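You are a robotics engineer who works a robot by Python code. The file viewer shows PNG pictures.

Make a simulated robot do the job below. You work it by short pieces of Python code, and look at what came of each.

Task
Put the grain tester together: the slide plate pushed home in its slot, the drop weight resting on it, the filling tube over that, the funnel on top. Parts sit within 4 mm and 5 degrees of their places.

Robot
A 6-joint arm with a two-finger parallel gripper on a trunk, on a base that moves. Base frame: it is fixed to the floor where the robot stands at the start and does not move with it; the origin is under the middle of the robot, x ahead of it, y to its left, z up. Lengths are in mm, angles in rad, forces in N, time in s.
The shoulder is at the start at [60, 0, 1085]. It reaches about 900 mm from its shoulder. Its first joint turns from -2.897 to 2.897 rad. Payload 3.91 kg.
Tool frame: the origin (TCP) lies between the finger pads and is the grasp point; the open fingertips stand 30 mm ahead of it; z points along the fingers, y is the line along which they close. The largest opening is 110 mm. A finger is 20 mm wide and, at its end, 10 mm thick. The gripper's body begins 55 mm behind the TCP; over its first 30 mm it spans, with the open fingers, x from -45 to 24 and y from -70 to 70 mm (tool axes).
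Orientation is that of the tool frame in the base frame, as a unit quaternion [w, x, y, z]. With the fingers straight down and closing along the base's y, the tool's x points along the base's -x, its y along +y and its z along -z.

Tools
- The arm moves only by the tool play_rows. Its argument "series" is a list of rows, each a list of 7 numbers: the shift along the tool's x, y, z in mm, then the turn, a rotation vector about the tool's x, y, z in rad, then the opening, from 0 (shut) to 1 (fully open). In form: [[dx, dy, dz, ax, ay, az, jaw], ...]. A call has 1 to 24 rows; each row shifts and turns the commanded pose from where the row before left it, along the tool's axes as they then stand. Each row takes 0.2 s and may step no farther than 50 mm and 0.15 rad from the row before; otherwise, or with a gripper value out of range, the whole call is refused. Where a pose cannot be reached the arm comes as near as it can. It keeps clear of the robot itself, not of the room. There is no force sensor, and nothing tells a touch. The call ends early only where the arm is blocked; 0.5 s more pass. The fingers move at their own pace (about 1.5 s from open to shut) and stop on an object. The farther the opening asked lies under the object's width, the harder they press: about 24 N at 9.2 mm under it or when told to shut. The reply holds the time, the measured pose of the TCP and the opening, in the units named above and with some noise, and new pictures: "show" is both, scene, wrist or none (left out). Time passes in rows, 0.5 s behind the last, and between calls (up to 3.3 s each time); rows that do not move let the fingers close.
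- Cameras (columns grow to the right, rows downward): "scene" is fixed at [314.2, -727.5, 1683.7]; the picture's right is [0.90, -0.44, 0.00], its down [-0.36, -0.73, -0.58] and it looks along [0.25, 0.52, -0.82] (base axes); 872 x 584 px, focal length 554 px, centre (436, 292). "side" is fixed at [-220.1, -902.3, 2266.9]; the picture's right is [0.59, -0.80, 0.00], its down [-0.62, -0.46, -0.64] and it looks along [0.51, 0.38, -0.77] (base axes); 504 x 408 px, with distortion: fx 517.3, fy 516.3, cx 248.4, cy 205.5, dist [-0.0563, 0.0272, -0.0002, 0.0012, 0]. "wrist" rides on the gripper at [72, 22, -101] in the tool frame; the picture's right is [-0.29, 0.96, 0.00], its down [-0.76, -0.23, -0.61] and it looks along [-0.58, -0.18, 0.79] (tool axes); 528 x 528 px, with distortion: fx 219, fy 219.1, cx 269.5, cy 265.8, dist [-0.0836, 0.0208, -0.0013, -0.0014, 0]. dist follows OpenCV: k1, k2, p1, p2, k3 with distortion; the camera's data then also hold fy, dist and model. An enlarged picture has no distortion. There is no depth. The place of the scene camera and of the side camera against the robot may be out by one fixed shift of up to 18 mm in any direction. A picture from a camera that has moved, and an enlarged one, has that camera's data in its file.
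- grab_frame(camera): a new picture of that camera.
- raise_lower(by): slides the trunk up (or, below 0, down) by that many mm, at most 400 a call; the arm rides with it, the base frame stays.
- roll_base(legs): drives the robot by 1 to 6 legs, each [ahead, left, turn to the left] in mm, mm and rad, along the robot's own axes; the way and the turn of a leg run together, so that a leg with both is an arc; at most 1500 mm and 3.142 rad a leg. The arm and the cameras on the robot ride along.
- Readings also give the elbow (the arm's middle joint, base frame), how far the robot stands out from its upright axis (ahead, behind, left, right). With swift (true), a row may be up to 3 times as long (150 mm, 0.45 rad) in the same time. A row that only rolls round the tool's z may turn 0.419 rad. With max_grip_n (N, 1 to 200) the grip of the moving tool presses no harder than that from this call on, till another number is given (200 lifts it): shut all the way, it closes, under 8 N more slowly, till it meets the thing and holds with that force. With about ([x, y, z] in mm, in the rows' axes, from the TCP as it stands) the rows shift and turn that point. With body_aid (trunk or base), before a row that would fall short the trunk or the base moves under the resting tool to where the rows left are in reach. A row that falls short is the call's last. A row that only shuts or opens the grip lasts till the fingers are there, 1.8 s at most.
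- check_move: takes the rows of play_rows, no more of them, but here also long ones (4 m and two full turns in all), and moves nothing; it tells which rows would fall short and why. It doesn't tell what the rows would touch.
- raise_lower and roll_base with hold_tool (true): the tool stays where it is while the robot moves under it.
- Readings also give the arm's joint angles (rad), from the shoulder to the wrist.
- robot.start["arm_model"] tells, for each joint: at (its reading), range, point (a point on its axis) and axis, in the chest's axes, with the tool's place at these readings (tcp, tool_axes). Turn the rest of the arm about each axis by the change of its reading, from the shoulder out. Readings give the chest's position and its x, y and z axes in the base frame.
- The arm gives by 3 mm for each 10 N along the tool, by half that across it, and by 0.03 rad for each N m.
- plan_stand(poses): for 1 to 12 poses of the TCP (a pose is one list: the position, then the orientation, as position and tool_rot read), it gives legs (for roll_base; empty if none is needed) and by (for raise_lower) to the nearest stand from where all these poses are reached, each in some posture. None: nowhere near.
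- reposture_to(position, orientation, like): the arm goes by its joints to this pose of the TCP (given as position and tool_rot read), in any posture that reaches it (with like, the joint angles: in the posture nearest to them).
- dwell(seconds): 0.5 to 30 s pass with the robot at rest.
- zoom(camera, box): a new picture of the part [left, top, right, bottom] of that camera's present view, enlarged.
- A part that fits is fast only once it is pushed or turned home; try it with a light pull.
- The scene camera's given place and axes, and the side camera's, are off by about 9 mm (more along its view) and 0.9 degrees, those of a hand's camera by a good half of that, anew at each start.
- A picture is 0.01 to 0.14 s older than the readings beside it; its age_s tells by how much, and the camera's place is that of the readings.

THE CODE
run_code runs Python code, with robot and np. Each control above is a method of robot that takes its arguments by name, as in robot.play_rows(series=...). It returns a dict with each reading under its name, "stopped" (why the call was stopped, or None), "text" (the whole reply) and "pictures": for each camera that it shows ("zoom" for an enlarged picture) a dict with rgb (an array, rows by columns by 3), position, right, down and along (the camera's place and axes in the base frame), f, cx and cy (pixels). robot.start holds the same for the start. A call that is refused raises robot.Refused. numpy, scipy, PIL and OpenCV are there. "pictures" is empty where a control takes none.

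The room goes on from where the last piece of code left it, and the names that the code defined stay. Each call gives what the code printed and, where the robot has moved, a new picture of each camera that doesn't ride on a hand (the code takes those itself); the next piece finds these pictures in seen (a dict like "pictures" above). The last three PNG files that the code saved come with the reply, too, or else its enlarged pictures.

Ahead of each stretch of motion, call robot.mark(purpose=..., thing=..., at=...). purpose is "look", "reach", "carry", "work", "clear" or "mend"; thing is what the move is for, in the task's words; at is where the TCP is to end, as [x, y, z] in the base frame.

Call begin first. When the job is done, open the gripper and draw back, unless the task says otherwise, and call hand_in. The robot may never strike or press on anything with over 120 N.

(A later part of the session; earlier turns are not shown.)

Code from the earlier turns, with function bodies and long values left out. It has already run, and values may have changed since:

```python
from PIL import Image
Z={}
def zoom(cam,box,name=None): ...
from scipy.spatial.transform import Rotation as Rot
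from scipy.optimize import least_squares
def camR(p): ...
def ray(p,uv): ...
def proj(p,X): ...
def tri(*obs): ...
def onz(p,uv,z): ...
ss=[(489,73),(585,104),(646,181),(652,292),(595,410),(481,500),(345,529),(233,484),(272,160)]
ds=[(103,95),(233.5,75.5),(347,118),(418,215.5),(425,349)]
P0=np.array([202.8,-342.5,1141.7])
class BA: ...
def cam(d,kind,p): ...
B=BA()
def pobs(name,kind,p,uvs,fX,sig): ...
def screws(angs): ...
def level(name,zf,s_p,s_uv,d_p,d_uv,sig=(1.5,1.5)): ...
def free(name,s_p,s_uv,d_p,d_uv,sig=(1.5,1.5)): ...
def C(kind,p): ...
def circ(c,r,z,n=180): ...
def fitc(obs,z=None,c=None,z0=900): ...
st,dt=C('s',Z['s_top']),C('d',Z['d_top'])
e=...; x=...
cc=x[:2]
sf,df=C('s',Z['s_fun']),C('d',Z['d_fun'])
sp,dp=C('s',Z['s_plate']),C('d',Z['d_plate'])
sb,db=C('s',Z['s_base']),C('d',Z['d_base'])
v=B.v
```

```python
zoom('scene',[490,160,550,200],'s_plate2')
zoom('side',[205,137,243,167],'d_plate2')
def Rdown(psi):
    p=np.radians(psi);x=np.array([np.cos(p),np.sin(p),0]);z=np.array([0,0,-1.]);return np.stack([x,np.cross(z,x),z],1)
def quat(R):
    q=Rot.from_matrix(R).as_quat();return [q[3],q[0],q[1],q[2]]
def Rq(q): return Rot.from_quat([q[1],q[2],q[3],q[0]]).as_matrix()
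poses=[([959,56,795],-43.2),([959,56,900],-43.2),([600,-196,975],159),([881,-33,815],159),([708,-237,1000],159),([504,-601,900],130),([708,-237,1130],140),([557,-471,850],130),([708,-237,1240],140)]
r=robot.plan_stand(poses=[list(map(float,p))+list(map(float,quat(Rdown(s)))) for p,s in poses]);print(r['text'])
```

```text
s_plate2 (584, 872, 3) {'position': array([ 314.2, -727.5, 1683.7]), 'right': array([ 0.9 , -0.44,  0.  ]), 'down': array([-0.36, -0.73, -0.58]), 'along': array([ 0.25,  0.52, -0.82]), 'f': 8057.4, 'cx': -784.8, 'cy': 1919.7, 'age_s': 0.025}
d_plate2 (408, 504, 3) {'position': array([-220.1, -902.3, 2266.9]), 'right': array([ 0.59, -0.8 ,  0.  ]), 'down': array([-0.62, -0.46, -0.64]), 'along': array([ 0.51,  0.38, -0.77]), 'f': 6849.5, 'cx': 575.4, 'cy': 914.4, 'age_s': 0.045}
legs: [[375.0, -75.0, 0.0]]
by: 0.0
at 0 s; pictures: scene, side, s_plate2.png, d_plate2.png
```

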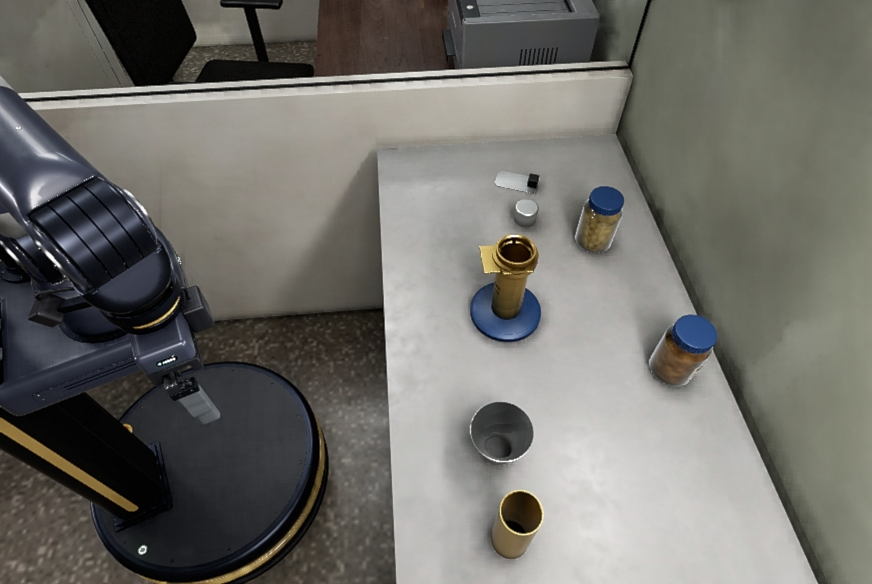

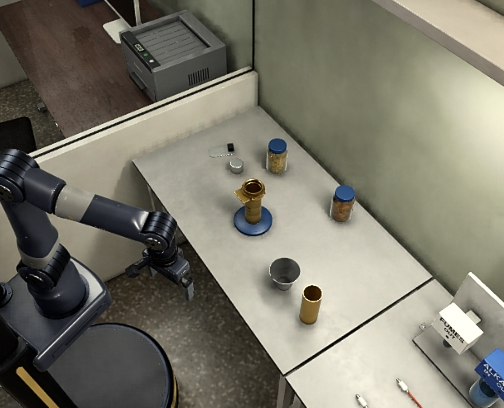

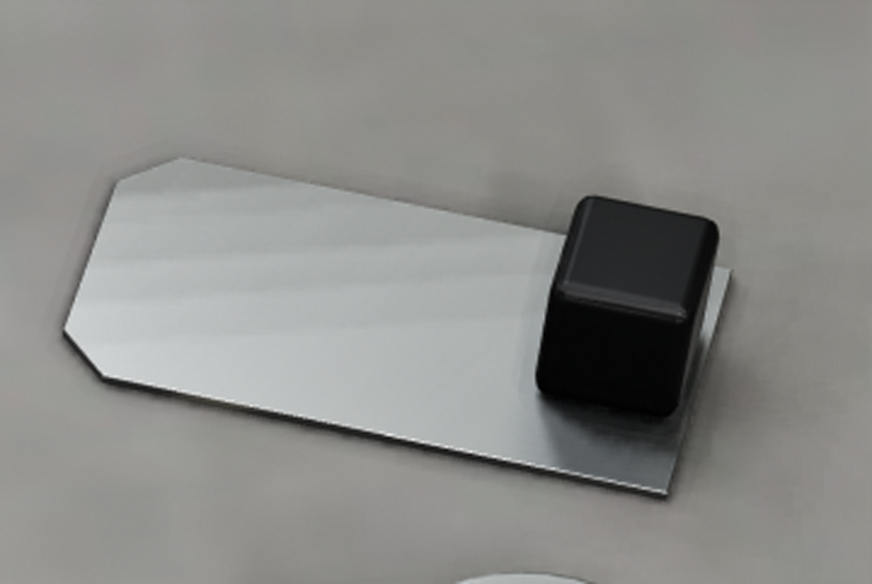

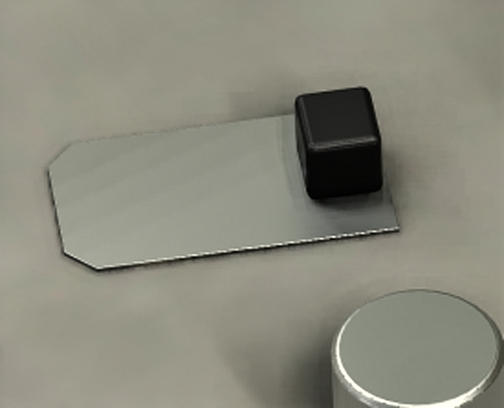

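```python
AM=robot.start['arm_model']
def fk(q):
    R=np.eye(3);t=np.zeros(3)
    for i in range(7):
        if i==2: continue
        a=np.array(AM['axis'][i]);a=a/np.linalg.norm(a);p=np.array(AM['point'][i])
        Ri=Rot.from_rotvec(a*(q[i]-AM['at'][i])).as_matrix()
        t=t+R@(p-Ri@p);R=R@Ri
    return R@np.array(AM['tcp'])+t,R@np.array(AM['tool_axes']).T
def ik(P,R,base,q0,zc=1084.5):
    Rb=Rot.from_euler('z',base[2]).as_matrix();Pl=Rb.T@(np.array(P)-[base[0],base[1],zc]);Rl=Rb.T@R
    def f(q):
        p,r=fk(q);return np.r_[p-Pl,200*Rot.from_matrix(r@Rl.T).as_rotvec(),q[2]]
    s=least_squares(f,q0);return s.x,np.linalg.norm(s.fun)
ea=np.array([np.cos(np.radians(-21)),np.sin(np.radians(-21))]);eb=np.array([-ea[1],ea[0]])
for a,b in [(250,110),(290,110)]:
    xy=a*ea+b*eb;print(a,b,xy)
    for p,s in poses:
        j1=-np.arctan2(p[1]-xy[1],p[0]-xy[0])-np.radians(21)
        j7=np.radians(((180-s-21)+180)%360-180)-j1
        q,e=ik(p,Rdown(s),[*xy,np.radians(-21)],[j1,.5,0,1.2,0,1.3,j7]);print('  ',p,s,q,round(e,1))
# plate and knob
sp2,dp2=C('s',Z['s_plate2']),C('d',Z['d_plate2']);zp=B.v['zt'][0]+1.5
pl=np.array([onz(sp2,u,zp)[:2] for u in [(668,492),(104,375),(64,329),(117,182),(181,157),(732,269)]]);print(pl)
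u=(pl[1]-pl[0])+(pl[4]-pl[5]);u/=np.linalg.norm(u);w=np.array([-u[1],u[0]]);o=(pl[0]+pl[5])/2
print(np.degrees(np.arctan2(u[1],u[0])),np.c_[(pl-o)@u,(pl-o)@w])
for a_,b_ in [((556,294),(305,146)),((692,315),(381,139)),((586,195),(293,94)),((720,217),(369,86)),((533,392),(306,200)),((675,419),(384,193))]:
    X,e=tri((sp2,a_),(dp2,b_));print(((X[:2]-o)@u).round(1),((X[:2]-o)@w).round(1),(X[2]-zp).round(1),e)
```

```text
250 110 [272.82  13.1 ]
   [959, 56, 795] -43.2 [-0.47  1.37  0.    0.69  0.    1.08 -2.29] 0.0
   [959, 56, 900] -43.2 [-0.47  1.19 -0.    0.72  0.    1.23 -2.29] 0.0
   [600, -196, 975] 159 [ 0.24  0.38 -0.    1.95  0.    0.81 -0.24] 0.0
   [881, -33, 815] 159 [-0.32  1.14 -0.    1.14  0.    0.86  0.32] 0.0
   [708, -237, 1000] 159 [ 0.18  0.57 -0.    1.55  0.    1.02 -0.18] 0.0
   [504, -601, 900] 130 [ 0.92  1.15  0.    0.82  0.    1.18 -0.41] 0.0
   [708, -237, 1130] 140 [0.18 0.41 0.   1.35 0.   1.37 0.15] 0.0
   [557, -471, 850] 130 [ 0.75  1.    0.    1.32  0.    0.82 -0.24] 0.0
   [708, -237, 1240] 140 [ 0.18  0.38 -0.    1.07  0.    1.69  0.15] 0.0
290 110 [310.16  -1.23]
   [959, 56, 795] -43.2 [-0.5   1.28  0.    0.9   0.    0.96 -2.26] 0.0
   [959, 56, 900] -43.2 [-0.5   1.09 -0.    0.93  0.    1.12 -2.26] 0.0
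   [600, -196, 975] 159 [ 0.27  0.3  -0.    2.07  0.    0.77 -0.27] 0.0
   [881, -33, 815] 159 [-0.35  1.07  0.    1.31  0.    0.76  0.35] 0.0
   [708, -237, 1000] 159 [ 0.19  0.49 -0.    1.69  0.    0.97 -0.19] 0.0
   [504, -601, 900] 130 [ 0.97  1.08 -0.    0.95  0.    1.11 -0.46] 0.0
   [708, -237, 1130] 140 [ 0.19  0.31 -0.    1.49  0.    1.34  0.14] 0.0
   [557, -471, 850] 130 [ 0.8   0.95  0.    1.44  0.    0.75 -0.3 ] 0.0
   [708, -237, 1240] 140 [0.19 0.26 0.   1.21 0.   1.66 0.14] 0.0
[[949.93  26.45]
 [881.67  90.71]
 [881.27 103.17]
 [907.15 130.45]
 [919.93 131.09]
 [988.03  66.79]]
136.68603520011274 [[  0.03  27.74]
 [ 93.77  27.81]
 [102.62  19.02]
 [102.49 -18.58]
 [ 93.64 -27.81]
 [ -0.03 -27.74]]
25.0 4.8 16.6 [0.57 0.57]
2.6 14.4 25.6 [0.13 0.13]
25.0 -17.5 18.2 [0.08 0.08]
2.5 -7.5 27.5 [0.27 0.27]
25.9 8.3 -2.5 [0.07 0.07]
2.1 14.3 2.8 [0.48 0.48]
at 0 s; pictures: none, as the robot has not moved
```

```python
robot.mark(purpose='reach',thing='slide plate',at=[503,-362,1142])
r=robot.roll_base(legs=[[300,-20,0]]);print(r['text'])
LOG={}
def snap(name,zs=None):
    r=robot.grab_frame(camera='wrist');LOG[name]=r;Z[name]=r['pictures']['wrist']
    Image.fromarray(Z[name]['rgb']).resize((1056,1056),Image.LANCZOS).save(name+'.png');return r
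r=snap('w1');print(r['text'])
```

```text
time_s: 2.1
position: [501.9, -360.0, 1141.3]
tool_rot: [0.0, -0.001, 1.0, 0.0]
grip_width: 109.8
joint angles: [1.176, 0.215, 0.0, 1.569, 0.0, 1.358, -1.175]
elbow: [377.1, -64.5, 1446.4]
trunk travel left (down, up): [-525.0, 65.0]
robot x, y, heading: [297.0, -17.8, 0.0]
stands out: [296.0, 296.0, 296.0, 412.0]
chest position: [300.4, -19.0, 1084.7]
chest axes: [[1.0, 0.0015, 0.0003], [-0.0015, 1.0, 0.0001], [-0.0003, -0.0001, 1.0]]
taken
at 2 s; pictures: scene, side, w1.png
```

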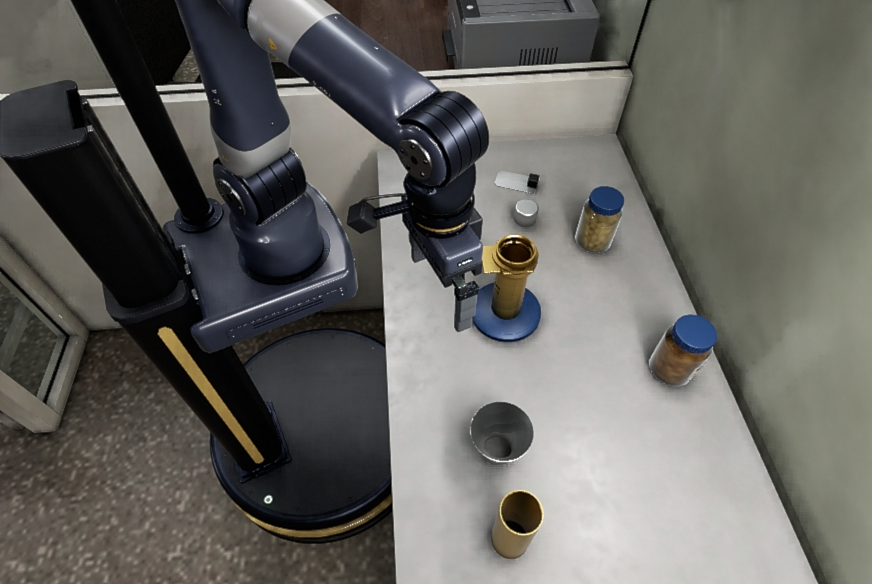

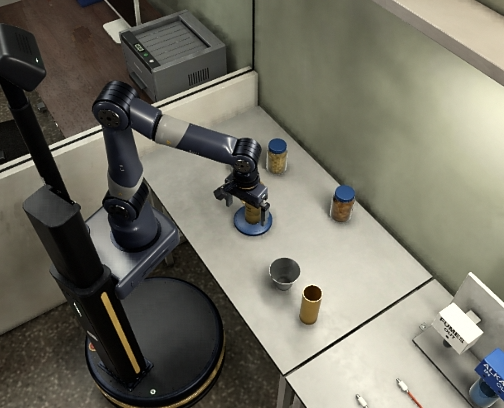

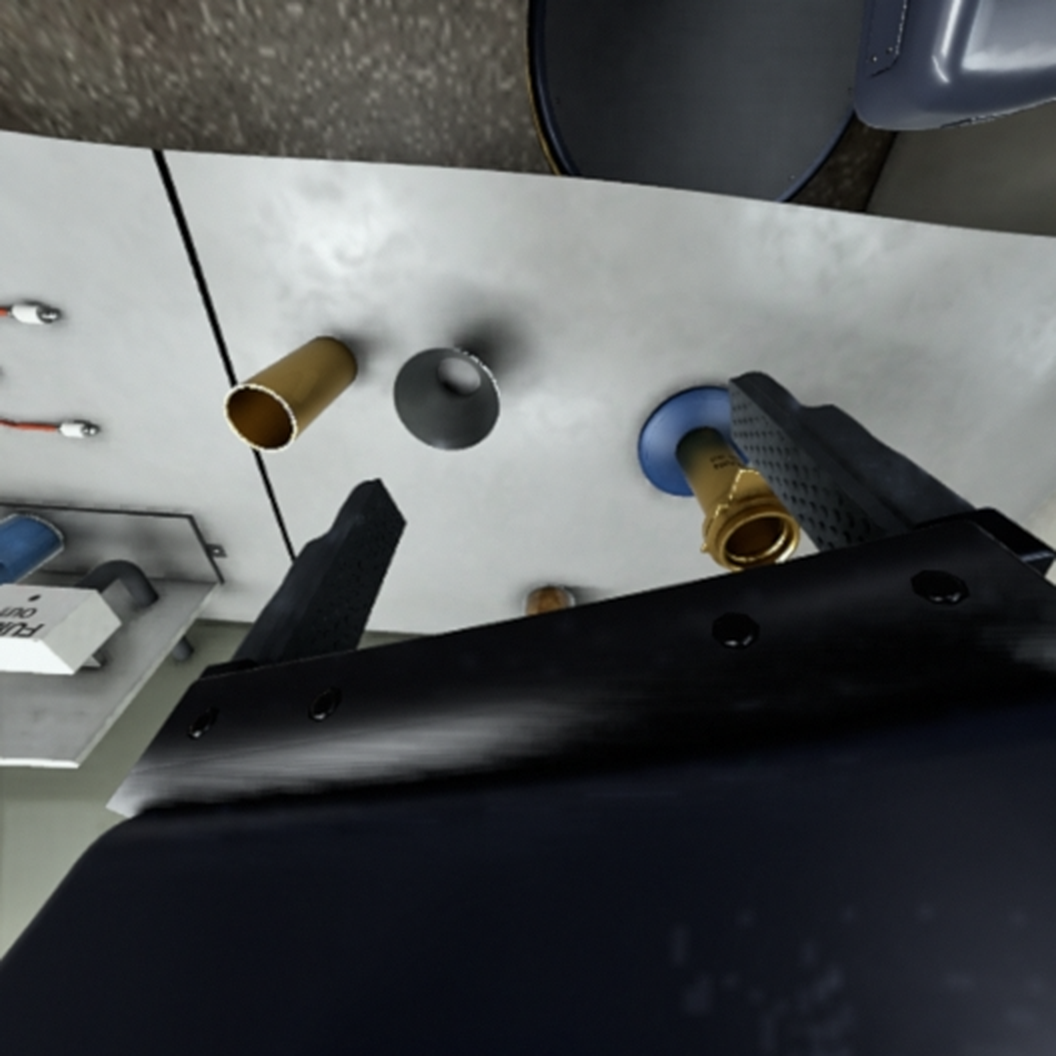

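```python
def zoom(cam_,box,name=None,save=True):
    r=robot.zoom(camera=cam_,box=[float(b) for b in box]);p=r['pictures']['zoom']
    if name:
        Z[name]=p
        if save: Image.fromarray(p['rgb']).save(name+'.png')
    return p
for i in range(4):
    r=robot.grab_frame(camera='wrist');p=r['pictures']['wrist'];print(p['position'],p['along']*100,[k for k in r if k not in('text','pictures')])
zoom('scene',[405,245,515,340],'s_grip1')
zoom('side',[210,165,280,225],'d_grip1')
zoom('side',[80,270,230,408],'d_rb1')
```

```text
[ 431.  -339.1 1242.6] [ 58.2  -17.66 -79.37] ['stopped', 'taken']
[ 431.  -339.1 1242.6] [ 58.2  -17.66 -79.37] ['stopped', 'taken']
[ 431.  -339.1 1242.6] [ 58.2  -17.66 -79.37] ['stopped', 'taken']
[ 431.  -339.1 1242.6] [ 58.2  -17.66 -79.37] ['stopped', 'taken']
at 2 s; pictures: s_grip1.png, d_grip1.png, d_rb1.png
```

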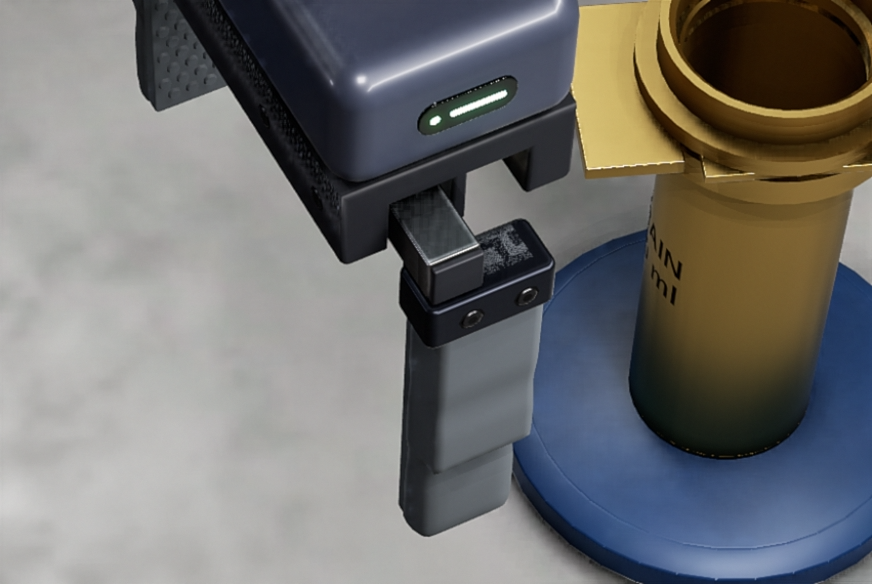

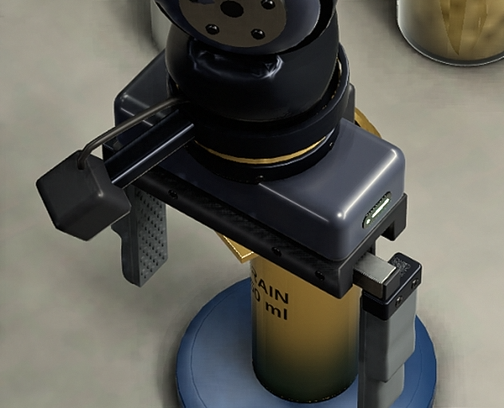

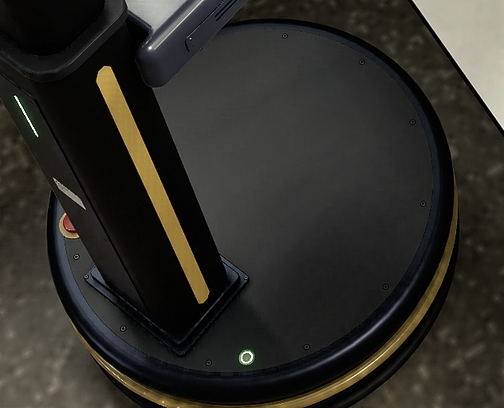

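```python
zoom('wrist',[312,180,422,290],'w1_base')
zoom('wrist',[105,130,265,290],'w1_tf')
zoom('scene',[200,320,410,550],'s_rb1')
```

```text
at 2 s; pictures: w1_base.png, w1_tf.png, s_rb1.png
```

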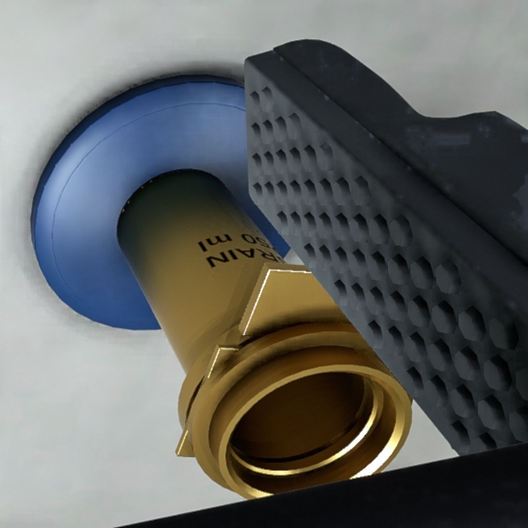

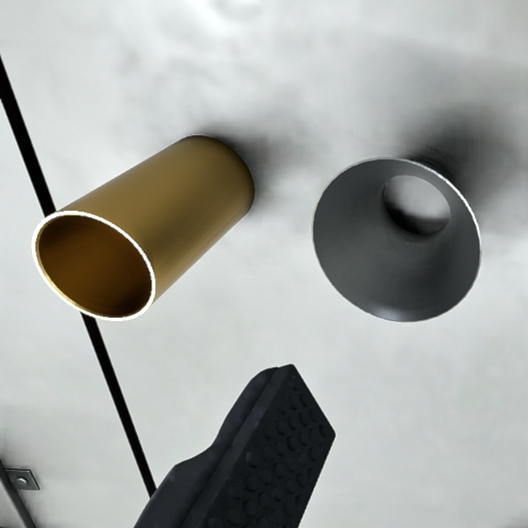

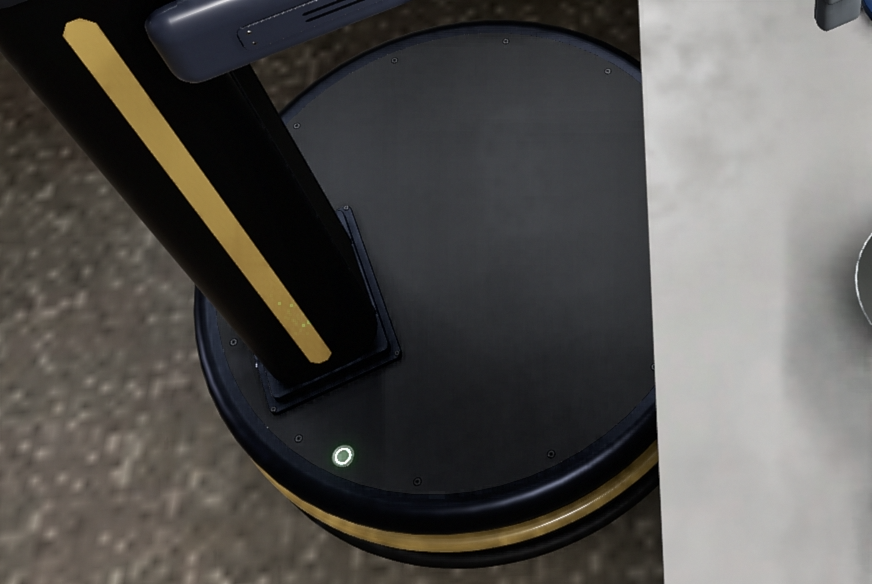

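```python
def addpose(n,P,q,sp=0.4,sr=0.08):
    B.var('P'+n,P,sp);B.var('R'+n,[0,0,0],sr);POSE[n]=(np.array(P,float),Rq(q))
POSE={}
def tool(d,n):
    return d['P'+n],Rot.from_rotvec(np.radians(d['R'+n])).as_matrix()@POSE[n][1]
def t2b(d,n,X):
    P,R=tool(d,n);return P+np.atleast_2d(X)@R.T
addpose('0',[202.8,-342.5,1141.7],[0,0,1,0]);addpose('1',[501.9,-360.0,1141.3],[0,-0.001,1,0])
# nominal wrist camera in tool frame
pw=robot.start['pictures']['wrist'];R0=Rq([0,0,1,0])
WR=camR(pw)@R0; WP=np.array([71.5,21.5,-100.8]);print(WR)
def wcam(d,n,p):
    P,R=tool(d,n);q=dict(p)
    Rc=Rot.from_rotvec(np.radians(d['w_r'])).as_matrix()@WR
    q['position']=P+R@(WP+d['w_p']);q['right'],q['down'],q['along']=Rc@R.T
    return q
def anycam(d,kind,p): return cam(d,kind,p) if kind in('s','d') else wcam(d,kind[1:],p)
def pobs(name,kind,p,uvs,fX,sig):
    uvs=np.array(uvs,float)
    B.add(name,lambda d:(proj(anycam(d,kind,p),fX(d))-uvs)/sig)
def rays(p,uvs):
    uvs=np.atleast_2d(np.array(uvs,float))
    return np.c_[(uvs[:,0]-p['cx'])/p['f'],(uvs[:,1]-p['cy'])/p['f'],np.ones(len(uvs))]@camR(p)
def onzs(p,uvs,z):
    D=rays(p,uvs);return p['position']+D*((z-p['position'][2])/D[:,2])[:,None]
def cobs(name,kind,p,uvs,fc,sig=0.35):
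    def f(d):
        c,r,z=fc(d);X=onzs(anycam(d,kind,p),uvs,z);return (np.linalg.norm(X[:,:2]-c,axis=1)-r)/sig
    B.add(name,f)
def drop(*names):
    for n in names:
        B.v.pop(n,None);B.prior.pop(n,None);B.res=[r for r in B.res if r[0] not in(n,n+'_s',n+'_d')]
drop('led0','ringc','fun','tube','wtop','knobtop','tip')
B.var('led',[7,-57,-90]);B.var('fs1',[7,-72,-45]);B.var('fs2',[-7,-72,-45])
gm=lambda n:(lambda d:t2b(d,n,[d['led'],d['fs1'],d['fs2']]))
pobs('g0s','s',Z['s_grip0'],[(249,182),(357,350),(419,325)],gm('0'),1.5)
pobs('g0d','d',Z['d_grip0'],[(316,210),(354,272),(369,259)],gm('0'),1.5)
pobs('g1s','s',Z['s_grip1'],[(435,120),(472,318),(527,296)],gm('1'),1.5)
pobs('g1d','d',Z['d_grip1'],[(369,221),(399,300),(414,284)],gm('1'),1.5)
B.var('pad',[10,30],np.array([1.,1.]))
pobs('padR','w1',Z['w1_base'],[(245,58),(249,197)],lambda d:t2b(d,'1',[[d['pad'][0],54.9,d['pad'][1]],[-d['pad'][0],54.9,d['pad'][1]]]),2.5)
pobs('padL','w1',Z['w1_tf'],[(293,364),(336,434)],lambda d:t2b(d,'1',[[d['pad'][0],-54.9,d['pad'][1]],[-d['pad'][0],-54.9,d['pad'][1]]]),2.)
B.var('b1',[299.3,-18.3,-0.07],np.array([1,1,.1]))
def screws1(angs):
    f=screws(angs);return lambda d:f(d)@Rot.from_euler('z',d['b1'][2],degrees=True).as_matrix().T+[d['b1'][0],d['b1'][1],0]
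pobs('scr1s','s',Z['s_rb1'],[(608,71),(506,41),(394.5,60),(296.5,126),(233.5,342),(298.5,438),(417,481),(551,454)],screws1([30,60,90,120,180,-150,-120,-90]),1.)
pobs('scr1d','d',Z['d_rb1'],[(285,36),(362,62),(412.5,122),(423,203),(385.5,287),(307,347),(208.5,363),(123,328),(76,256)],screws1([30,0,-30,-60,-90,-120,-150,180,150]),1.)
B.var('T',[708,-237.5,964,33.7]);B.var('Tc',[31.3])
fT=lambda d:(d['T'][:2],d['T'][3],d['T'][2]);fTc=lambda d:(d['T'][:2],d['Tc'][0],d['T'][2])
cobs('T_s','s',Z['s_top'],[(301,240),(490,82),(703,250),(520,385)],fT)
cobs('T_d','d',Z['d_top'],[(161,150),(272,63),(392,150),(280,234)],fT)
cobs('Tc_s','s',Z['s_top'],[(316,235),(490,92),(689,250),(520,371)],fTc)
cobs('Tc_d','d',Z['d_top'],[(170,150),(272,68),(384,150),(280,226)],fTc)
B.var('F',[556.5,-472,848,49.8]);fF=lambda d:(d['F'][:2],d['F'][3],d['F'][2])
cobs('F_s','s',Z['s_fun2'],[(191,255),(420,42),(680,285),(450,508)],fF)
cobs('F_d','d',Z['d_fun2'],[(115,170),(255,51),(404,180),(260,298)],fF)
cobs('F_w1','w1',Z['w1_tf'],[(312,228),(388,157),(482,250),(405,322)],fF,.6)
B.var('U',[504.5,-601.4,910,29.2]);fU=lambda d:(d['U'][:2],d['U'][3],d['U'][2])
cobs('U_s','s',Z['s_fun'],[(419,390),(484,324),(561,403),(496,471)],fU,.5)
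cobs('U_d','d',Z['d_fun'],[(265,218),(314,176),(366,221),(316,264)],fU,.5)
cobs('U_w1','w1',Z['w1_tf'],[(32,245),(72,210),(156,287),(113,321)],fU,.6)
cobs('Uf_w1','w1',Z['w1_tf'],[(200,135),(255,188),(237,152)],lambda d:(d['U'][:2],d['U'][3],d['zt'][0]),.8)
pobs('B_w1','w1',Z['w1_base'],[(270,269),(219,347),(183,455)],lambda d:[np.r_[d['B'],d['zsh']],d['rail1'],d['rail2']],1.5)
B.solve()
```

```text
[[-0.29  0.96 -0.  ]
 [-0.76 -0.23 -0.61]
 [-0.58 -0.18  0.79]]
s_p [1.78 3.37 1.28] +- [3.41 3.44 4.78]
s_r [-1.32 -0.15 -0.41] +- [0.1  0.09 0.09]
d_p [-2.26  0.24  1.55] +- [3.6  3.55 4.9 ]
d_r [ 0.33  0.03 -0.48] +- [0.09 0.1  0.08]
shared [-1.51 -2.5  -8.26] +- [4.04 4.42 4.74]
w_p [-8.82 -6.21  8.51] +- [0.52 0.73 1.14]
w_r [-0.01  0.15 -0.07] +- [0.21 0.25 0.12]
screw [251.47 256.82   0.24] +- [0.52 3.2  0.1 ]
zt [758.73] +- [2.18]
tc1 [679.41 347.85] +- [1.82 2.77]
tc2 [1255.94  125.61] +- [3.1  3.01]
p1 [949.61  28.22] +- [1.9  2.12]
p2 [881.7   92.46] +- [1.75 2.14]
p3 [881.33 105.22] +- [1.76 2.16]
p4 [907.73 133.03] +- [1.82 2.23]
p5 [920.29 133.5 ] +- [1.85 2.25]
zsh [934.47] +- [2.41]
A [ 667.82 -185.67] +- [1.6  1.62]
B [ 646.58 -240.96] +- [1.54 1.51]
rail1 [ 672.84 -260.12  937.85] +- [1.85 1.55 2.71]
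rail2 [ 723.08 -276.26  934.76] +- [1.91 1.57 2.59]
P0 [ 202.76 -342.45 1141.63] +- [0.39 0.36 0.38]
R0 [ 0. -0. -0.] +- [0.08 0.08 0.08]
P1 [ 501.95 -359.99 1141.39] +- [0.39 0.37 0.38]
R1 [-0.    0.01  0.  ] +- [0.08 0.08 0.08]
led [  5.84 -56.25 -87.07] +- [1.28 1.77 1.7 ]
fs1 [  4.75 -70.85 -47.99] +- [1.24 1.72 1.72]
fs2 [ -6.16 -70.61 -47.44] +- [1.25 1.72 1.73]
pad [ 9.59 29.57] +- [0.2  1.02]
b1 [299.44 -18.32  -0.01] +- [0.62 0.56 0.07]
T [ 709.86 -234.43  956.83   33.96] +- [1.49 1.63 2.14 0.16]
Tc [31.41] +- [0.16]
F [ 556.62 -469.68  843.67   49.88] +- [1.14 1.29 1.67 0.16]
U [ 503.75 -599.6   908.21   29.08] +- [1.21 1.46 1.48 0.17]
{'scr_s': 0.3, 'scr_d': 0.2, 'tc1_s': 0.3, 'tc1_d': 0.4, 'tc2_s': 0.5, 'tc2_d': 0.9, 'p1_s': 0.2, 'p1_d': 0.3, 'p2_s': 0.2, 'p2_d': 0.2, 'p3_s': 0.2, 'p3_d': 0.2, 'p4_s': 0.1, 'p4_d': 0.1, 'p5_s': 0.1, 'p5_d': 0.1, 'A_s': 0.1, 'A_d': 0.2, 'B_s': 0.3, 'B_d': 0.7, 'rail1_s': 0.4, 'rail1_d': 0.5, 'rail2_s': 0.4, 'rail2_d': 0.6, 'g0s': 0.3, 'g0d': 1.1, 'g1s': 0.3, 'g1d': 0.3, 'padR': 0.2, 'padL': 0.3, 'scr1s': 0.2, 'scr1d': 0.3, 'T_s': 0.4, 'T_d': 0.9, 'Tc_s': 0.6, 'Tc_d': 0.9, 'F_s': 0.2, 'F_d': 0.4, 'F_w1': 0.4, 'U_s': 0.4, 'U_d': 0.5, 'U_w1': 0.2, 'Uf_w1': 0.2, 'B_w1': 0.7}
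at 2 s; pictures: none, as the robot has not moved
```

```python
S0,D0=robot.start['pictures']['scene'],robot.start['pictures']['side']
print('jar1',tri((C('s',S0),(606,198)),(C('d',D0),(277.5,145))),'jar2',tri((C('s',S0),(695,331)),(C('d',D0),(345,192))))
sp2,dp2=C('s',Z['s_plate2']),C('d',Z['d_plate2']);zp=B.v['zt'][0]+1.3
pl=np.array([onz(sp2,u,zp)[:2] for u in [(668,492),(104,375),(64,329),(117,182),(181,157),(732,269)]])
u=(pl[1]-pl[0])+(pl[4]-pl[5]);u/=np.linalg.norm(u);o=(pl[0]+pl[5])/2;ang=np.degrees(np.arctan2(u[1],u[0]))
knob=o+13.5*u;print(knob,ang)
from scipy.interpolate import CubicSpline,PchipInterpolator
from scipy.spatial.transform import Slerp
CMD={'P':np.array([501.95,-360.,1141.4]),'R':Rq([0,-0.0007,1,0]),'jaw':1.0}
def mkrows(Ps,Rs,jaws):
    P,R=CMD['P'],CMD['R'];rows=[]
    for p,r,j in zip(Ps,Rs,jaws):
        rows.append([*map(float,R.T@(p-P)),*map(float,Rot.from_matrix(R.T@r).as_rotvec()),float(np.clip(j,0,1))]);P,R=p,r
    return rows
def ease(n,a=0.25,b=0.3):
    t=(np.arange(n)+.5)/n;v=np.minimum(1,np.minimum(t/a if a>0 else 1+0*t,(1-t)/b if b>0 else 1+0*t));v=np.sin(v*np.pi/2)
    s=np.cumsum(v);return s/s[-1]
def bez(ctrl,s):
    ctrl=[np.array(c,float) for c in ctrl];t=np.linspace(0,1,400)[:,None];pts=[c+0*t for c in ctrl]
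    while len(pts)>1: pts=[(1-t)*a+t*b for a,b in zip(pts,pts[1:])]
    Cv=pts[0];L=np.r_[0,np.cumsum(np.linalg.norm(np.diff(Cv,axis=0),axis=1))]
    if L[-1]<1e-9: return np.array([Cv[0]]*len(s))
    return np.stack([np.interp(s*L[-1],L,Cv[:,k]) for k in range(3)],1)
def plan(ctrl,R1=None,n=10,jaw=None,rwin=(0,1),jwin=(0,.7),a=.25,b=.3):
    s=ease(n,a,b);Ps=bez([CMD['P']]+list(ctrl),s)
    R1=CMD['R'] if R1 is None else R1
    rv=Rot.from_matrix(CMD['R'].T@R1).as_rotvec();sr=np.clip((s-rwin[0])/(rwin[1]-rwin[0]),0,1)
    Rs=[CMD['R']@Rot.from_rotvec(rv*x).as_matrix() for x in sr]
    jaw=CMD['jaw'] if jaw is None else jaw
    js=CMD['jaw']+(jaw-CMD['jaw'])*np.clip((s-jwin[0])/(jwin[1]-jwin[0]),0,1)
    return Ps,Rs,js
def info(pl_):
    rows=np.array(mkrows(*pl_));print('max step',np.linalg.norm(rows[:,:3],axis=1).max().round(1),'max turn',np.linalg.norm(rows[:,3:6],axis=1).max().round(3))
    print(robot.check_move(series=rows.tolist())['text'])
def go(pl_,name=None,**kw):
    r=robot.play_rows(series=mkrows(*pl_),**kw)
    CMD['P'],CMD['R'],CMD['jaw']=np.array(pl_[0][-1]),pl_[1][-1],pl_[2][-1]
    e=np.degrees(Rot.from_matrix(Rq(r['tool_rot'])@CMD['R'].T).as_rotvec())
    print('stopped',r['stopped'],'t',r['time_s'],'pos',r['position'],'cmd',CMD['P'],'err',np.array(r['position'])-CMD['P'],'rot err deg',e,'grip',r['grip_width'],'q',r['joint angles'],'chest',r['chest position'])
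    if name: LOG[name]=r
    return r
pre=np.r_[knob,880]
p1_=plan([[760,-130,1130],np.r_[knob,1010],pre],Rdown(ang-180),n=24,jaw=0.55,a=.15,b=.2)
info(p1_);print(p1_[0][::3])
```

```text
jar1 (array([ 971.96, -158.48,  898.01]), array([0.01, 0.01])) jar2 (array([ 896.73, -485.88,  920.22]), array([0.14, 0.14]))
[959.46  58.27] 136.46887782344228
max step 34.1 max turn 0.113
every row is in reach
[[ 507.45 -355.1  1141.14]
 [ 570.64 -298.53 1135.69]
 [ 645.93 -230.62 1122.91]
 [ 720.04 -163.24 1102.69]
 [ 792.28  -97.05 1073.75]
 [ 861.23  -33.39 1033.45]
 [ 922.82   23.92  975.94]
 [ 957.66   56.58  901.42]]
at 2 s; pictures: scene, side
```

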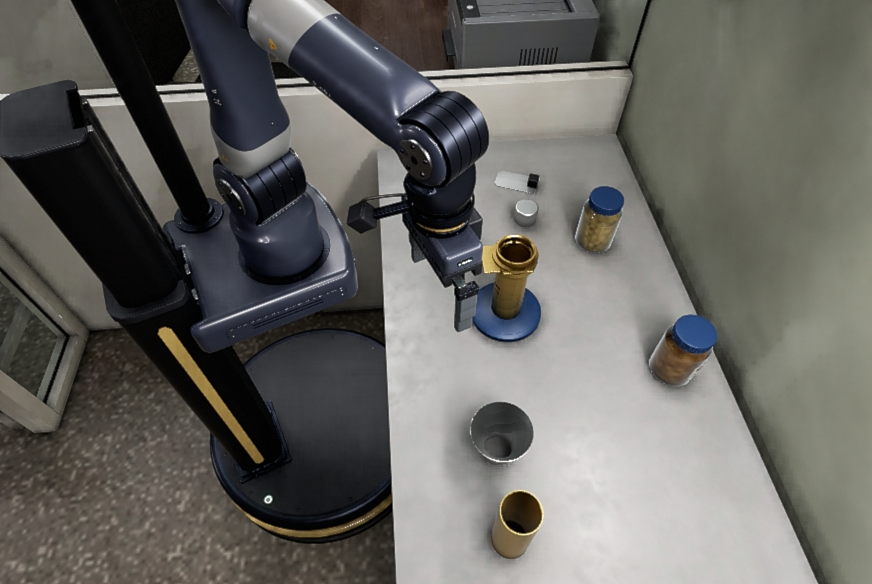

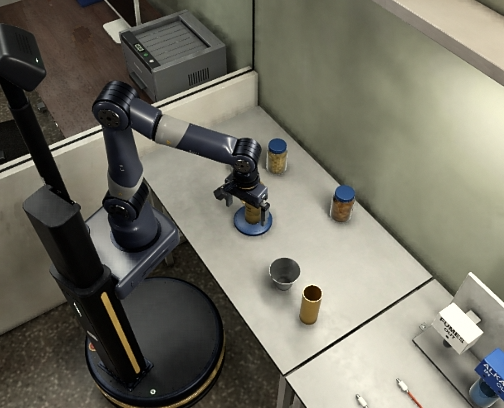

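```python
robot.mark(purpose='reach',thing='slide plate',at=[float(knob[0]),float(knob[1]),793])
r=go(p1_,'2');snap('w2')
def box(kind,X,w,h=None):
    p={'s':S0,'d':D0}[kind];c=proj(C(kind,p),X)[0];h=h or w*(584/872 if kind=='s' else 408/504)
    return [c[0]-w/2,c[1]-h/2,c[0]+w/2,c[1]+h/2]
zoom('scene',box('s',CMD['P']+[0,0,0],150),'s_grip2');zoom('side',box('d',CMD['P']+[0,0,10],84),'d_grip2')
```

```text
stopped None t 8.1 pos [959.9, 56.6, 880.4] cmd [959.46  58.27 880.  ] err [ 0.44 -1.67  0.4 ] rot err deg [ 0.3   0.13 -0.26] grip 60.0 q [-0.122, 1.138, 0.0, 0.902, 0.005, 1.101, -2.258] chest [301.6, -18.9, 1083.7]
at 8 s; pictures: scene, side, w2.png, s_grip2.png, d_grip2.png
```

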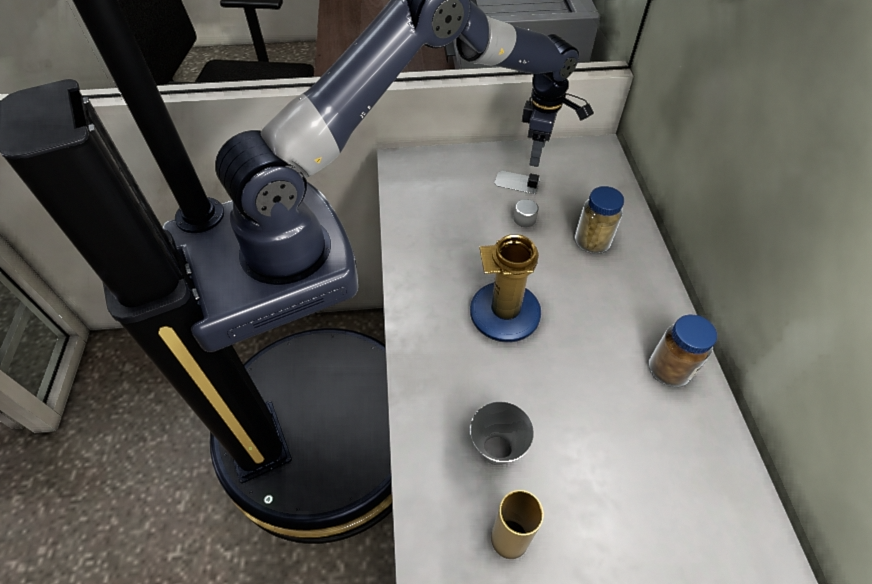

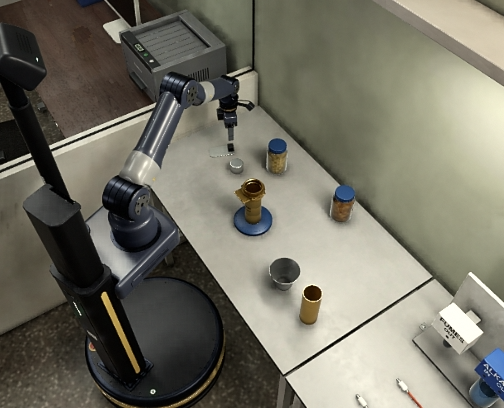

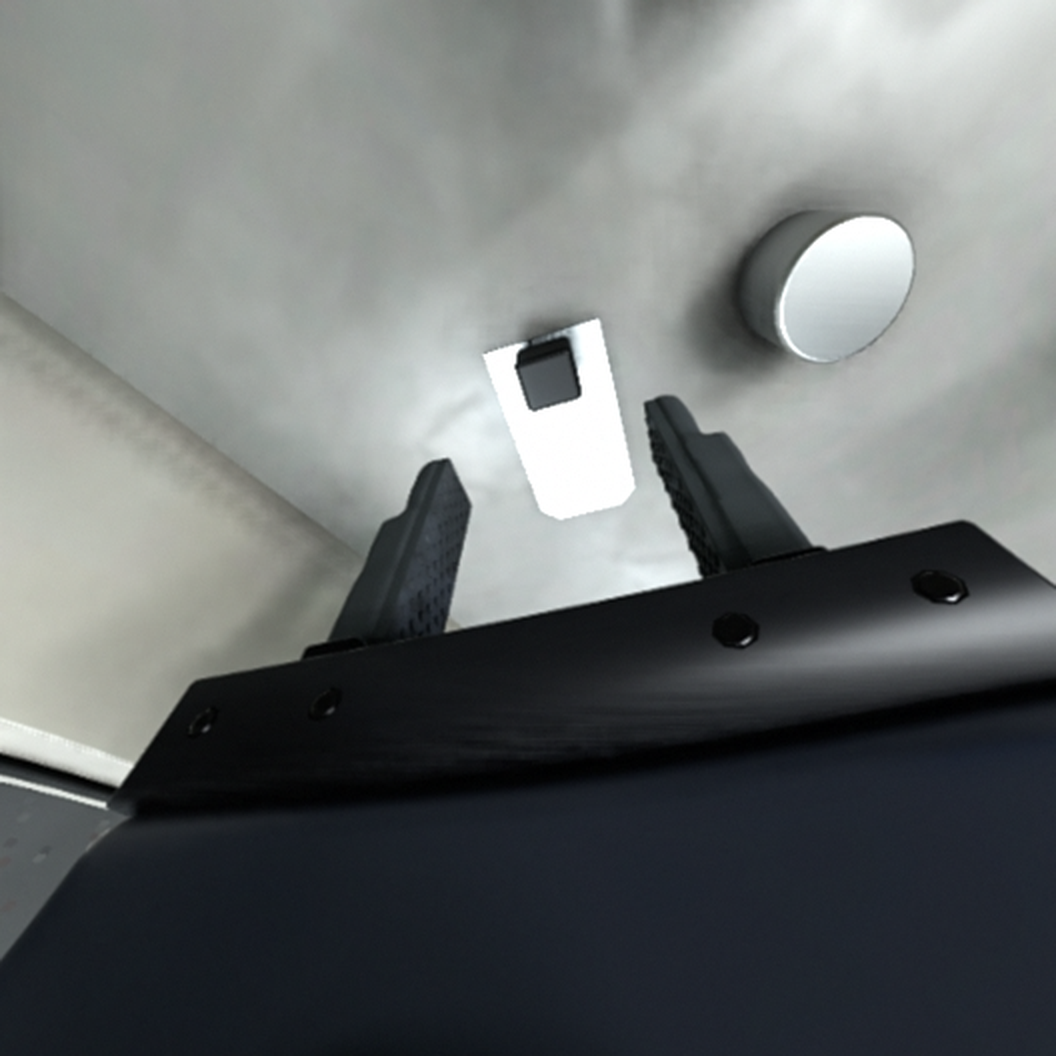

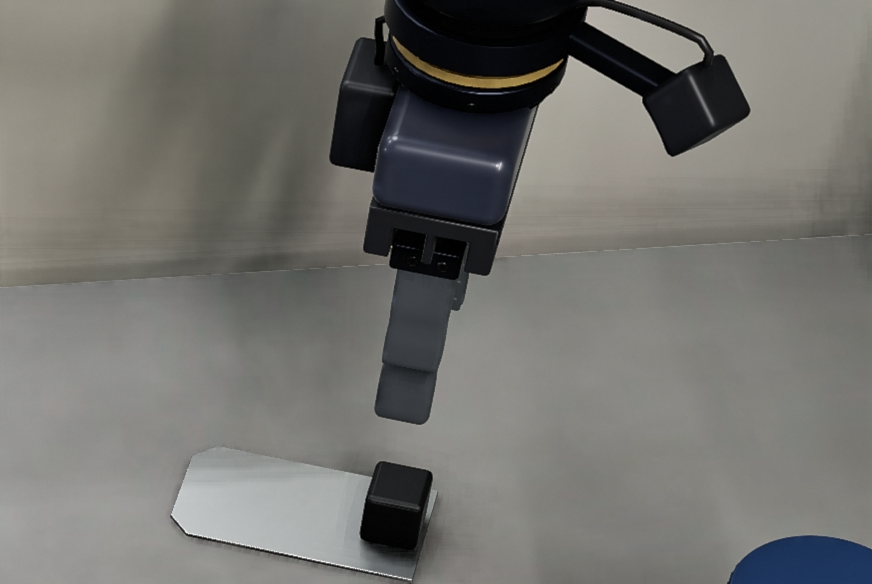

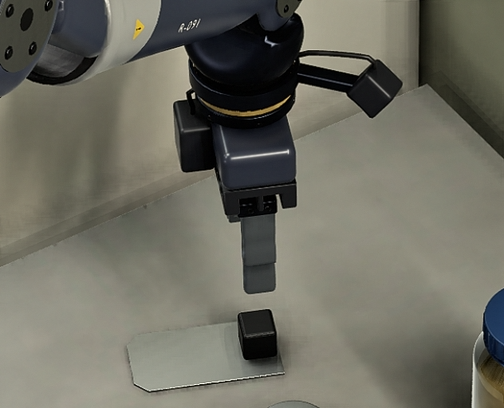

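```python
zoom('wrist',[200,140,350,290],'w2_plate');zoom('wrist',[360,90,470,200],'w2_wt');zoom('scene',box('s',CMD['P']+[0,0,25],90),'s_grip2b')
p=Z['w2'];print(p['position'],Rq(LOG['2']['tool_rot']).T@(p['position']-LOG['2']['position']),camR(p)@Rq(LOG['2']['tool_rot'])*100,WR*100,LOG['2']['tool_rot'])
```

```text
[996.7 -10.  980.3] [  72.13   22.38 -100.33] [[-29.01  95.7   -0.03]
 [-76.01 -23.06 -60.75]
 [-58.16 -17.61  79.42]] [[-29.02  95.7   -0.03]
 [-75.94 -23.04 -60.84]
 [-58.23 -17.63  79.36]] [-0.002, 0.928, -0.373, -0.002]
at 8 s; pictures: w2_plate.png, w2_wt.png, s_grip2b.png
```

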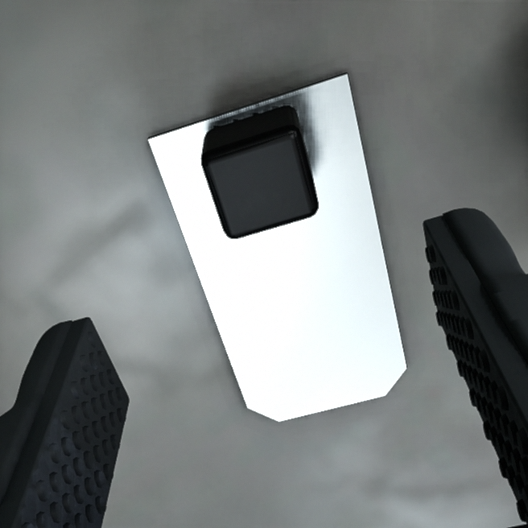

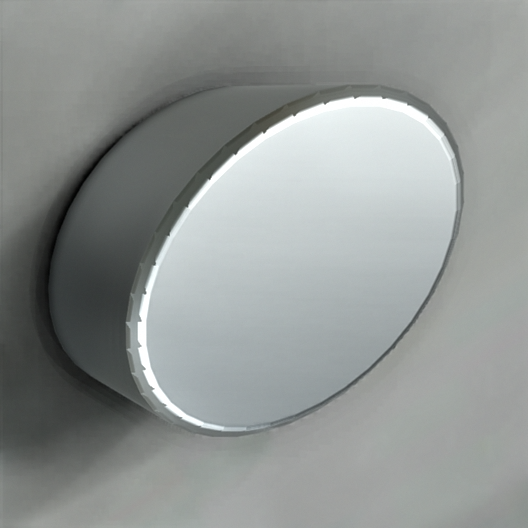

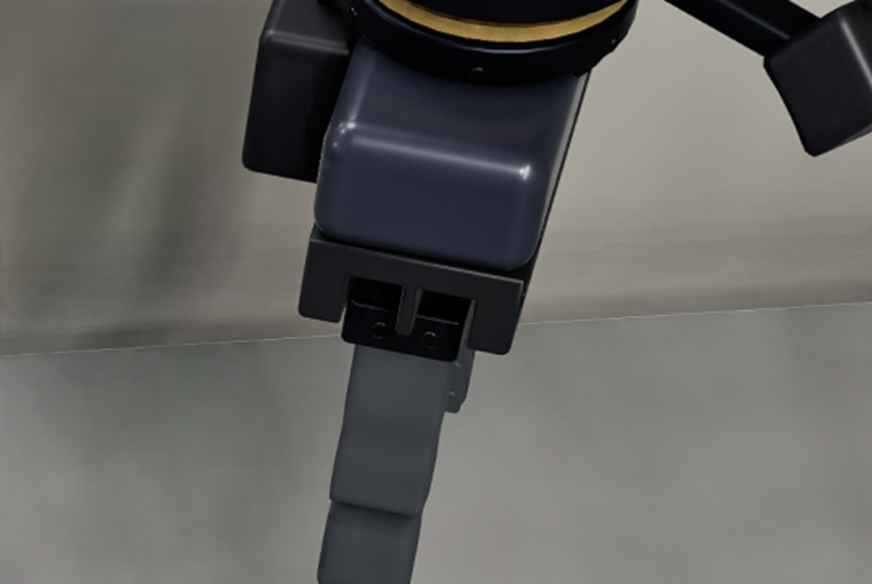

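```python
WPn=np.array([71.6,21.7,-100.7])
def addpose2(n,r,p,sp=0.35,sr=0.06):
    R=camR(p).T@WR;R=Rot.from_matrix(R).as_matrix()
    P=(np.array(r['position'])+p['position']-R@WPn)/2
    addpose(n,P,quat(R),sp,sr)
addpose2('2',LOG['2'],Z['w2'])
drop('fs1','fs2');B.var('fs',[5.5,15.8,-47.7])
def fsc(d,w,side): return [[d['fs'][0],side*(d['fs'][1]+w/2),d['fs'][2]],[-d['fs'][0],side*(d['fs'][1]+w/2),d['fs'][2]]]
gm=lambda n:(lambda d:t2b(d,n,[d['led']]+fsc(d,109.8,-1)))
pobs('g0s','s',Z['s_grip0'],[(249,182),(357,350),(419,325)],gm('0'),1.5)
pobs('g0d','d',Z['d_grip0'],[(316,210),(354,272),(369,259)],gm('0'),1.5)
pobs('g1s','s',Z['s_grip1'],[(435,120),(472,318),(527,296)],gm('1'),1.5)
pobs('g1d','d',Z['d_grip1'],[(369,221),(399,300),(414,284)],gm('1'),1.5)
pobs('g2s','s',Z['s_grip2b'],[(430,340),(380,330)],lambda d:t2b(d,'2',fsc(d,60,1)),1.5)
pobs('g2d','d',Z['d_grip2'],[(269,207),(248.5,208.5)],lambda d:t2b(d,'2',fsc(d,60,1)),1.5)
drop('p1','p2','p3','p4','p5')
B.var('PL',[969,49,136.5]);B.var('PD',[102.5,27.8,93.7,18.8]);TH=1.3
def plate_local(d):
    L,W,L2,W2=d['PD'];return np.array([[0,W,0],[L2,W,0],[L,W2,0],[L,-W2,0],[L2,-W,0],[0,-W,0]])
def plate_tab(d): return plate_local(d)@Rot.from_euler('z',d['PL'][2],degrees=True).as_matrix().T+[d['PL'][0],d['PL'][1],d['zt'][0]+TH]
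pobs('pl_s','s',Z['s_plate2'],[(668,492),(104,375),(64,329),(117,182),(181,157),(732,269)],plate_tab,2.)
pobs('pl_d','d',Z['d_plate2'],[(399,229),(99,268),(63,252),(47,168),(71,141)],lambda d:plate_tab(d)[:5],2.)
pobs('pl_w','w2',Z['w2_plate'],[(347,74),(406,368),(385,395),(279,421),(248,407),(148.5,139.5)],plate_tab,1.)
pobs('padL2','w2',Z['w2_plate'],[(89,317),(129,401),(423,222)],lambda d:t2b(d,'2',[[d['pad'][0],-30,d['pad'][1]],[-d['pad'][0],-30,d['pad'][1]],[d['pad'][0],30,d['pad'][1]]]),2.)
B.var('W',[881,-31,801,23.5]);fW=lambda d:(d['W'][:2],d['W'][3],d['W'][2])
cobs('W_s','s',Z['s_plate'],[(408,375),(485,324),(566,381),(490,433)],fW,.5)
cobs('W_d','d',Z['d_plate'],[(257,247),(307,212),(358,248),(308,285)],fW,.5)
cobs('W_w','w2',Z['w2_wt'],[(146,330),(365,106),(456,195),(235,427),(240,163),(385,345)],fW,.3)
B.solve()
w2=wcam(B.v,'2',Z['w2_plate']);v=B.v
ang=v['PL'][2];u=np.array([np.cos(np.radians(ang)),np.sin(np.radians(ang))]);w=np.array([-u[1],u[0]]);o=v['PL'][:2]
sp2=C('s',Z['s_plate2'])
for a_,b_ in [((556,294),(320,213)),((692,315),(301,129)),((586,195),(229,240)),((720,217),(201,160))]:
    X,e=tri((sp2,a_),(w2,b_));print(((X[:2]-o)@u).round(1),((X[:2]-o)@w).round(1),(X[2]-v['zt'][0]).round(1),e)
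```

```text
s_p [2.01 4.11 0.77] +- [3.44 3.47 4.77]
s_r [-1.33 -0.22 -0.58] +- [0.05 0.04 0.06]
d_p [-2.76  0.35  1.33] +- [3.55 3.48 4.82]
d_r [ 0.33 -0.05 -0.63] +- [0.04 0.06 0.05]
shared [-2.69 -3.46 -8.99] +- [3.65 3.92 4.63]
w_p [-9.2  -5.66  8.58] +- [0.43 0.4  1.09]
w_r [-0.13  0.39 -0.01] +- [0.15 0.13 0.1 ]
screw [251.59 255.9    0.07] +- [0.38 2.46 0.07]
zt [757.6] +- [1.3]
tc1 [681.18 346.02] +- [1.3  1.72]
tc2 [1256.98  121.5 ] +- [1.76 1.73]
zsh [931.81] +- [2.04]
A [ 668.75 -186.95] +- [0.93 1.15]
B [ 647.28 -242.18] +- [0.9  0.98]
rail1 [ 673.81 -261.25  934.77] +- [1.25 1.09 2.37]
rail2 [ 724.11 -277.64  931.68] +- [1.39 1.13 2.38]
P0 [ 202.8  -342.2  1141.74] +- [0.36 0.38 0.38]
R0 [-0.01 -0.    0.  ] +- [0.08 0.08 0.08]
P1 [ 502.06 -360.51 1141.18] +- [0.36 0.37 0.36]
R1 [-0.01  0.03 -0.05] +- [0.07 0.07 0.08]
led [  6.47 -57.79 -86.32] +- [0.22 0.95 1.49]
pad [ 9.59 29.56] +- [0.16 1.02]
b1 [299.51 -19.12  -0.01] +- [0.49 0.46 0.07]
T [ 710.15 -236.63  955.21   34.  ] +- [0.86 0.93 1.84 0.14]
Tc [31.44] +- [0.14]
F [ 555.84 -471.66  842.22   49.93] +- [0.6  0.5  1.47 0.13]
U [ 502.46 -601.69  907.29   29.1 ] +- [0.6  0.55 1.35 0.16]
P2 [959.74  56.28 880.25] +- [0.35 0.35 0.34]
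R2 [-0.01 -0.01  0.02] +- [0.06 0.06 0.06]
fs [  5.46  17.39 -46.97] +- [0.11 0.87 1.44]
PL [970.1   45.79 136.25] +- [0.43 0.45 0.13]
PD [102.71  27.8   93.77  18.85] +- [0.26 0.14 0.25 0.19]
W [883.78 -32.5  797.5   23.3 ] +- [0.47 0.44 1.22 0.13]
{'scr_s': 0.3, 'scr_d': 0.2, 'tc1_s': 0.3, 'tc1_d': 0.4, 'tc2_s': 0.5, 'tc2_d': 0.9, 'A_s': 0.1, 'A_d': 0.1, 'B_s': 0.4, 'B_d': 0.7, 'rail1_s': 0.2, 'rail1_d': 0.5, 'rail2_s': 0.5, 'rail2_d': 0.7, 'padR': 0.4, 'padL': 0.3, 'scr1s': 0.3, 'scr1d': 0.3, 'T_s': 0.4, 'T_d': 0.9, 'Tc_s': 0.6, 'Tc_d': 0.9, 'F_s': 0.3, 'F_d': 0.4, 'F_w1': 0.3, 'U_s': 0.5, 'U_d': 0.5, 'U_w1': 0.4, 'Uf_w1': 0.2, 'B_w1': 0.7, 'g0s': 0.3, 'g0d': 1.2, 'g1s': 0.2, 'g1d': 0.4, 'g2s': 0.5, 'g2d': 1.2, 'pl_s': 0.3, 'pl_d': 0.7, 'pl_w': 0.3, 'padL2': 0.9, 'W_s': 0.8, 'W_d': 0.8, 'W_w': 1.6}
24.7 12.9 24.5 [0.3 0.3]
2.7 13.4 26.3 [0.3 0.3]
24.8 -12.0 24.4 [0.29 0.29]
2.8 -12.2 25.2 [0.25 0.25]
at 8 s; pictures: none, as the robot has not moved
```

```python
def sync(n):
    P,R=tool(B.v,n);CMD['P']=P.copy();CMD['R']=R.copy()
sync('2')
kn=o+13.7*u;G=np.r_[kn,v['zt'][0]+TH+30+4];print(G)
robot.mark(purpose='reach',thing='slide plate',at=G.tolist())
Ps,Rs,js=plan([np.r_[kn,840],G],Rdown(ang-180),n=7,jaw=0.38,rwin=(0,.6),jwin=(0,.8),a=.3,b=.5)
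r=go((list(Ps)+[Ps[-1]],Rs+[Rs[-1]],list(js)+[0.0]),'3');snap('w3')
zoom('scene',box('s',G+[-20,20,0],90),'s_grip3');zoom('wrist',[190,170,350,330],'w3_plate')
```

```text
[960.2   55.26 792.9 ]
stopped None t 10.7 pos [960.6, 55.7, 793.3] cmd [960.2   55.26 792.9 ] err [0.4  0.44 0.4 ] rot err deg [-0.11  0.04  0.06] grip 0.3 q [-0.122, 1.299, 0.0, 0.862, -0.002, 0.983, -2.255] chest [301.7, -18.8, 1083.7]
at 11 s; pictures: scene, side, w3.png, s_grip3.png, w3_plate.png
```

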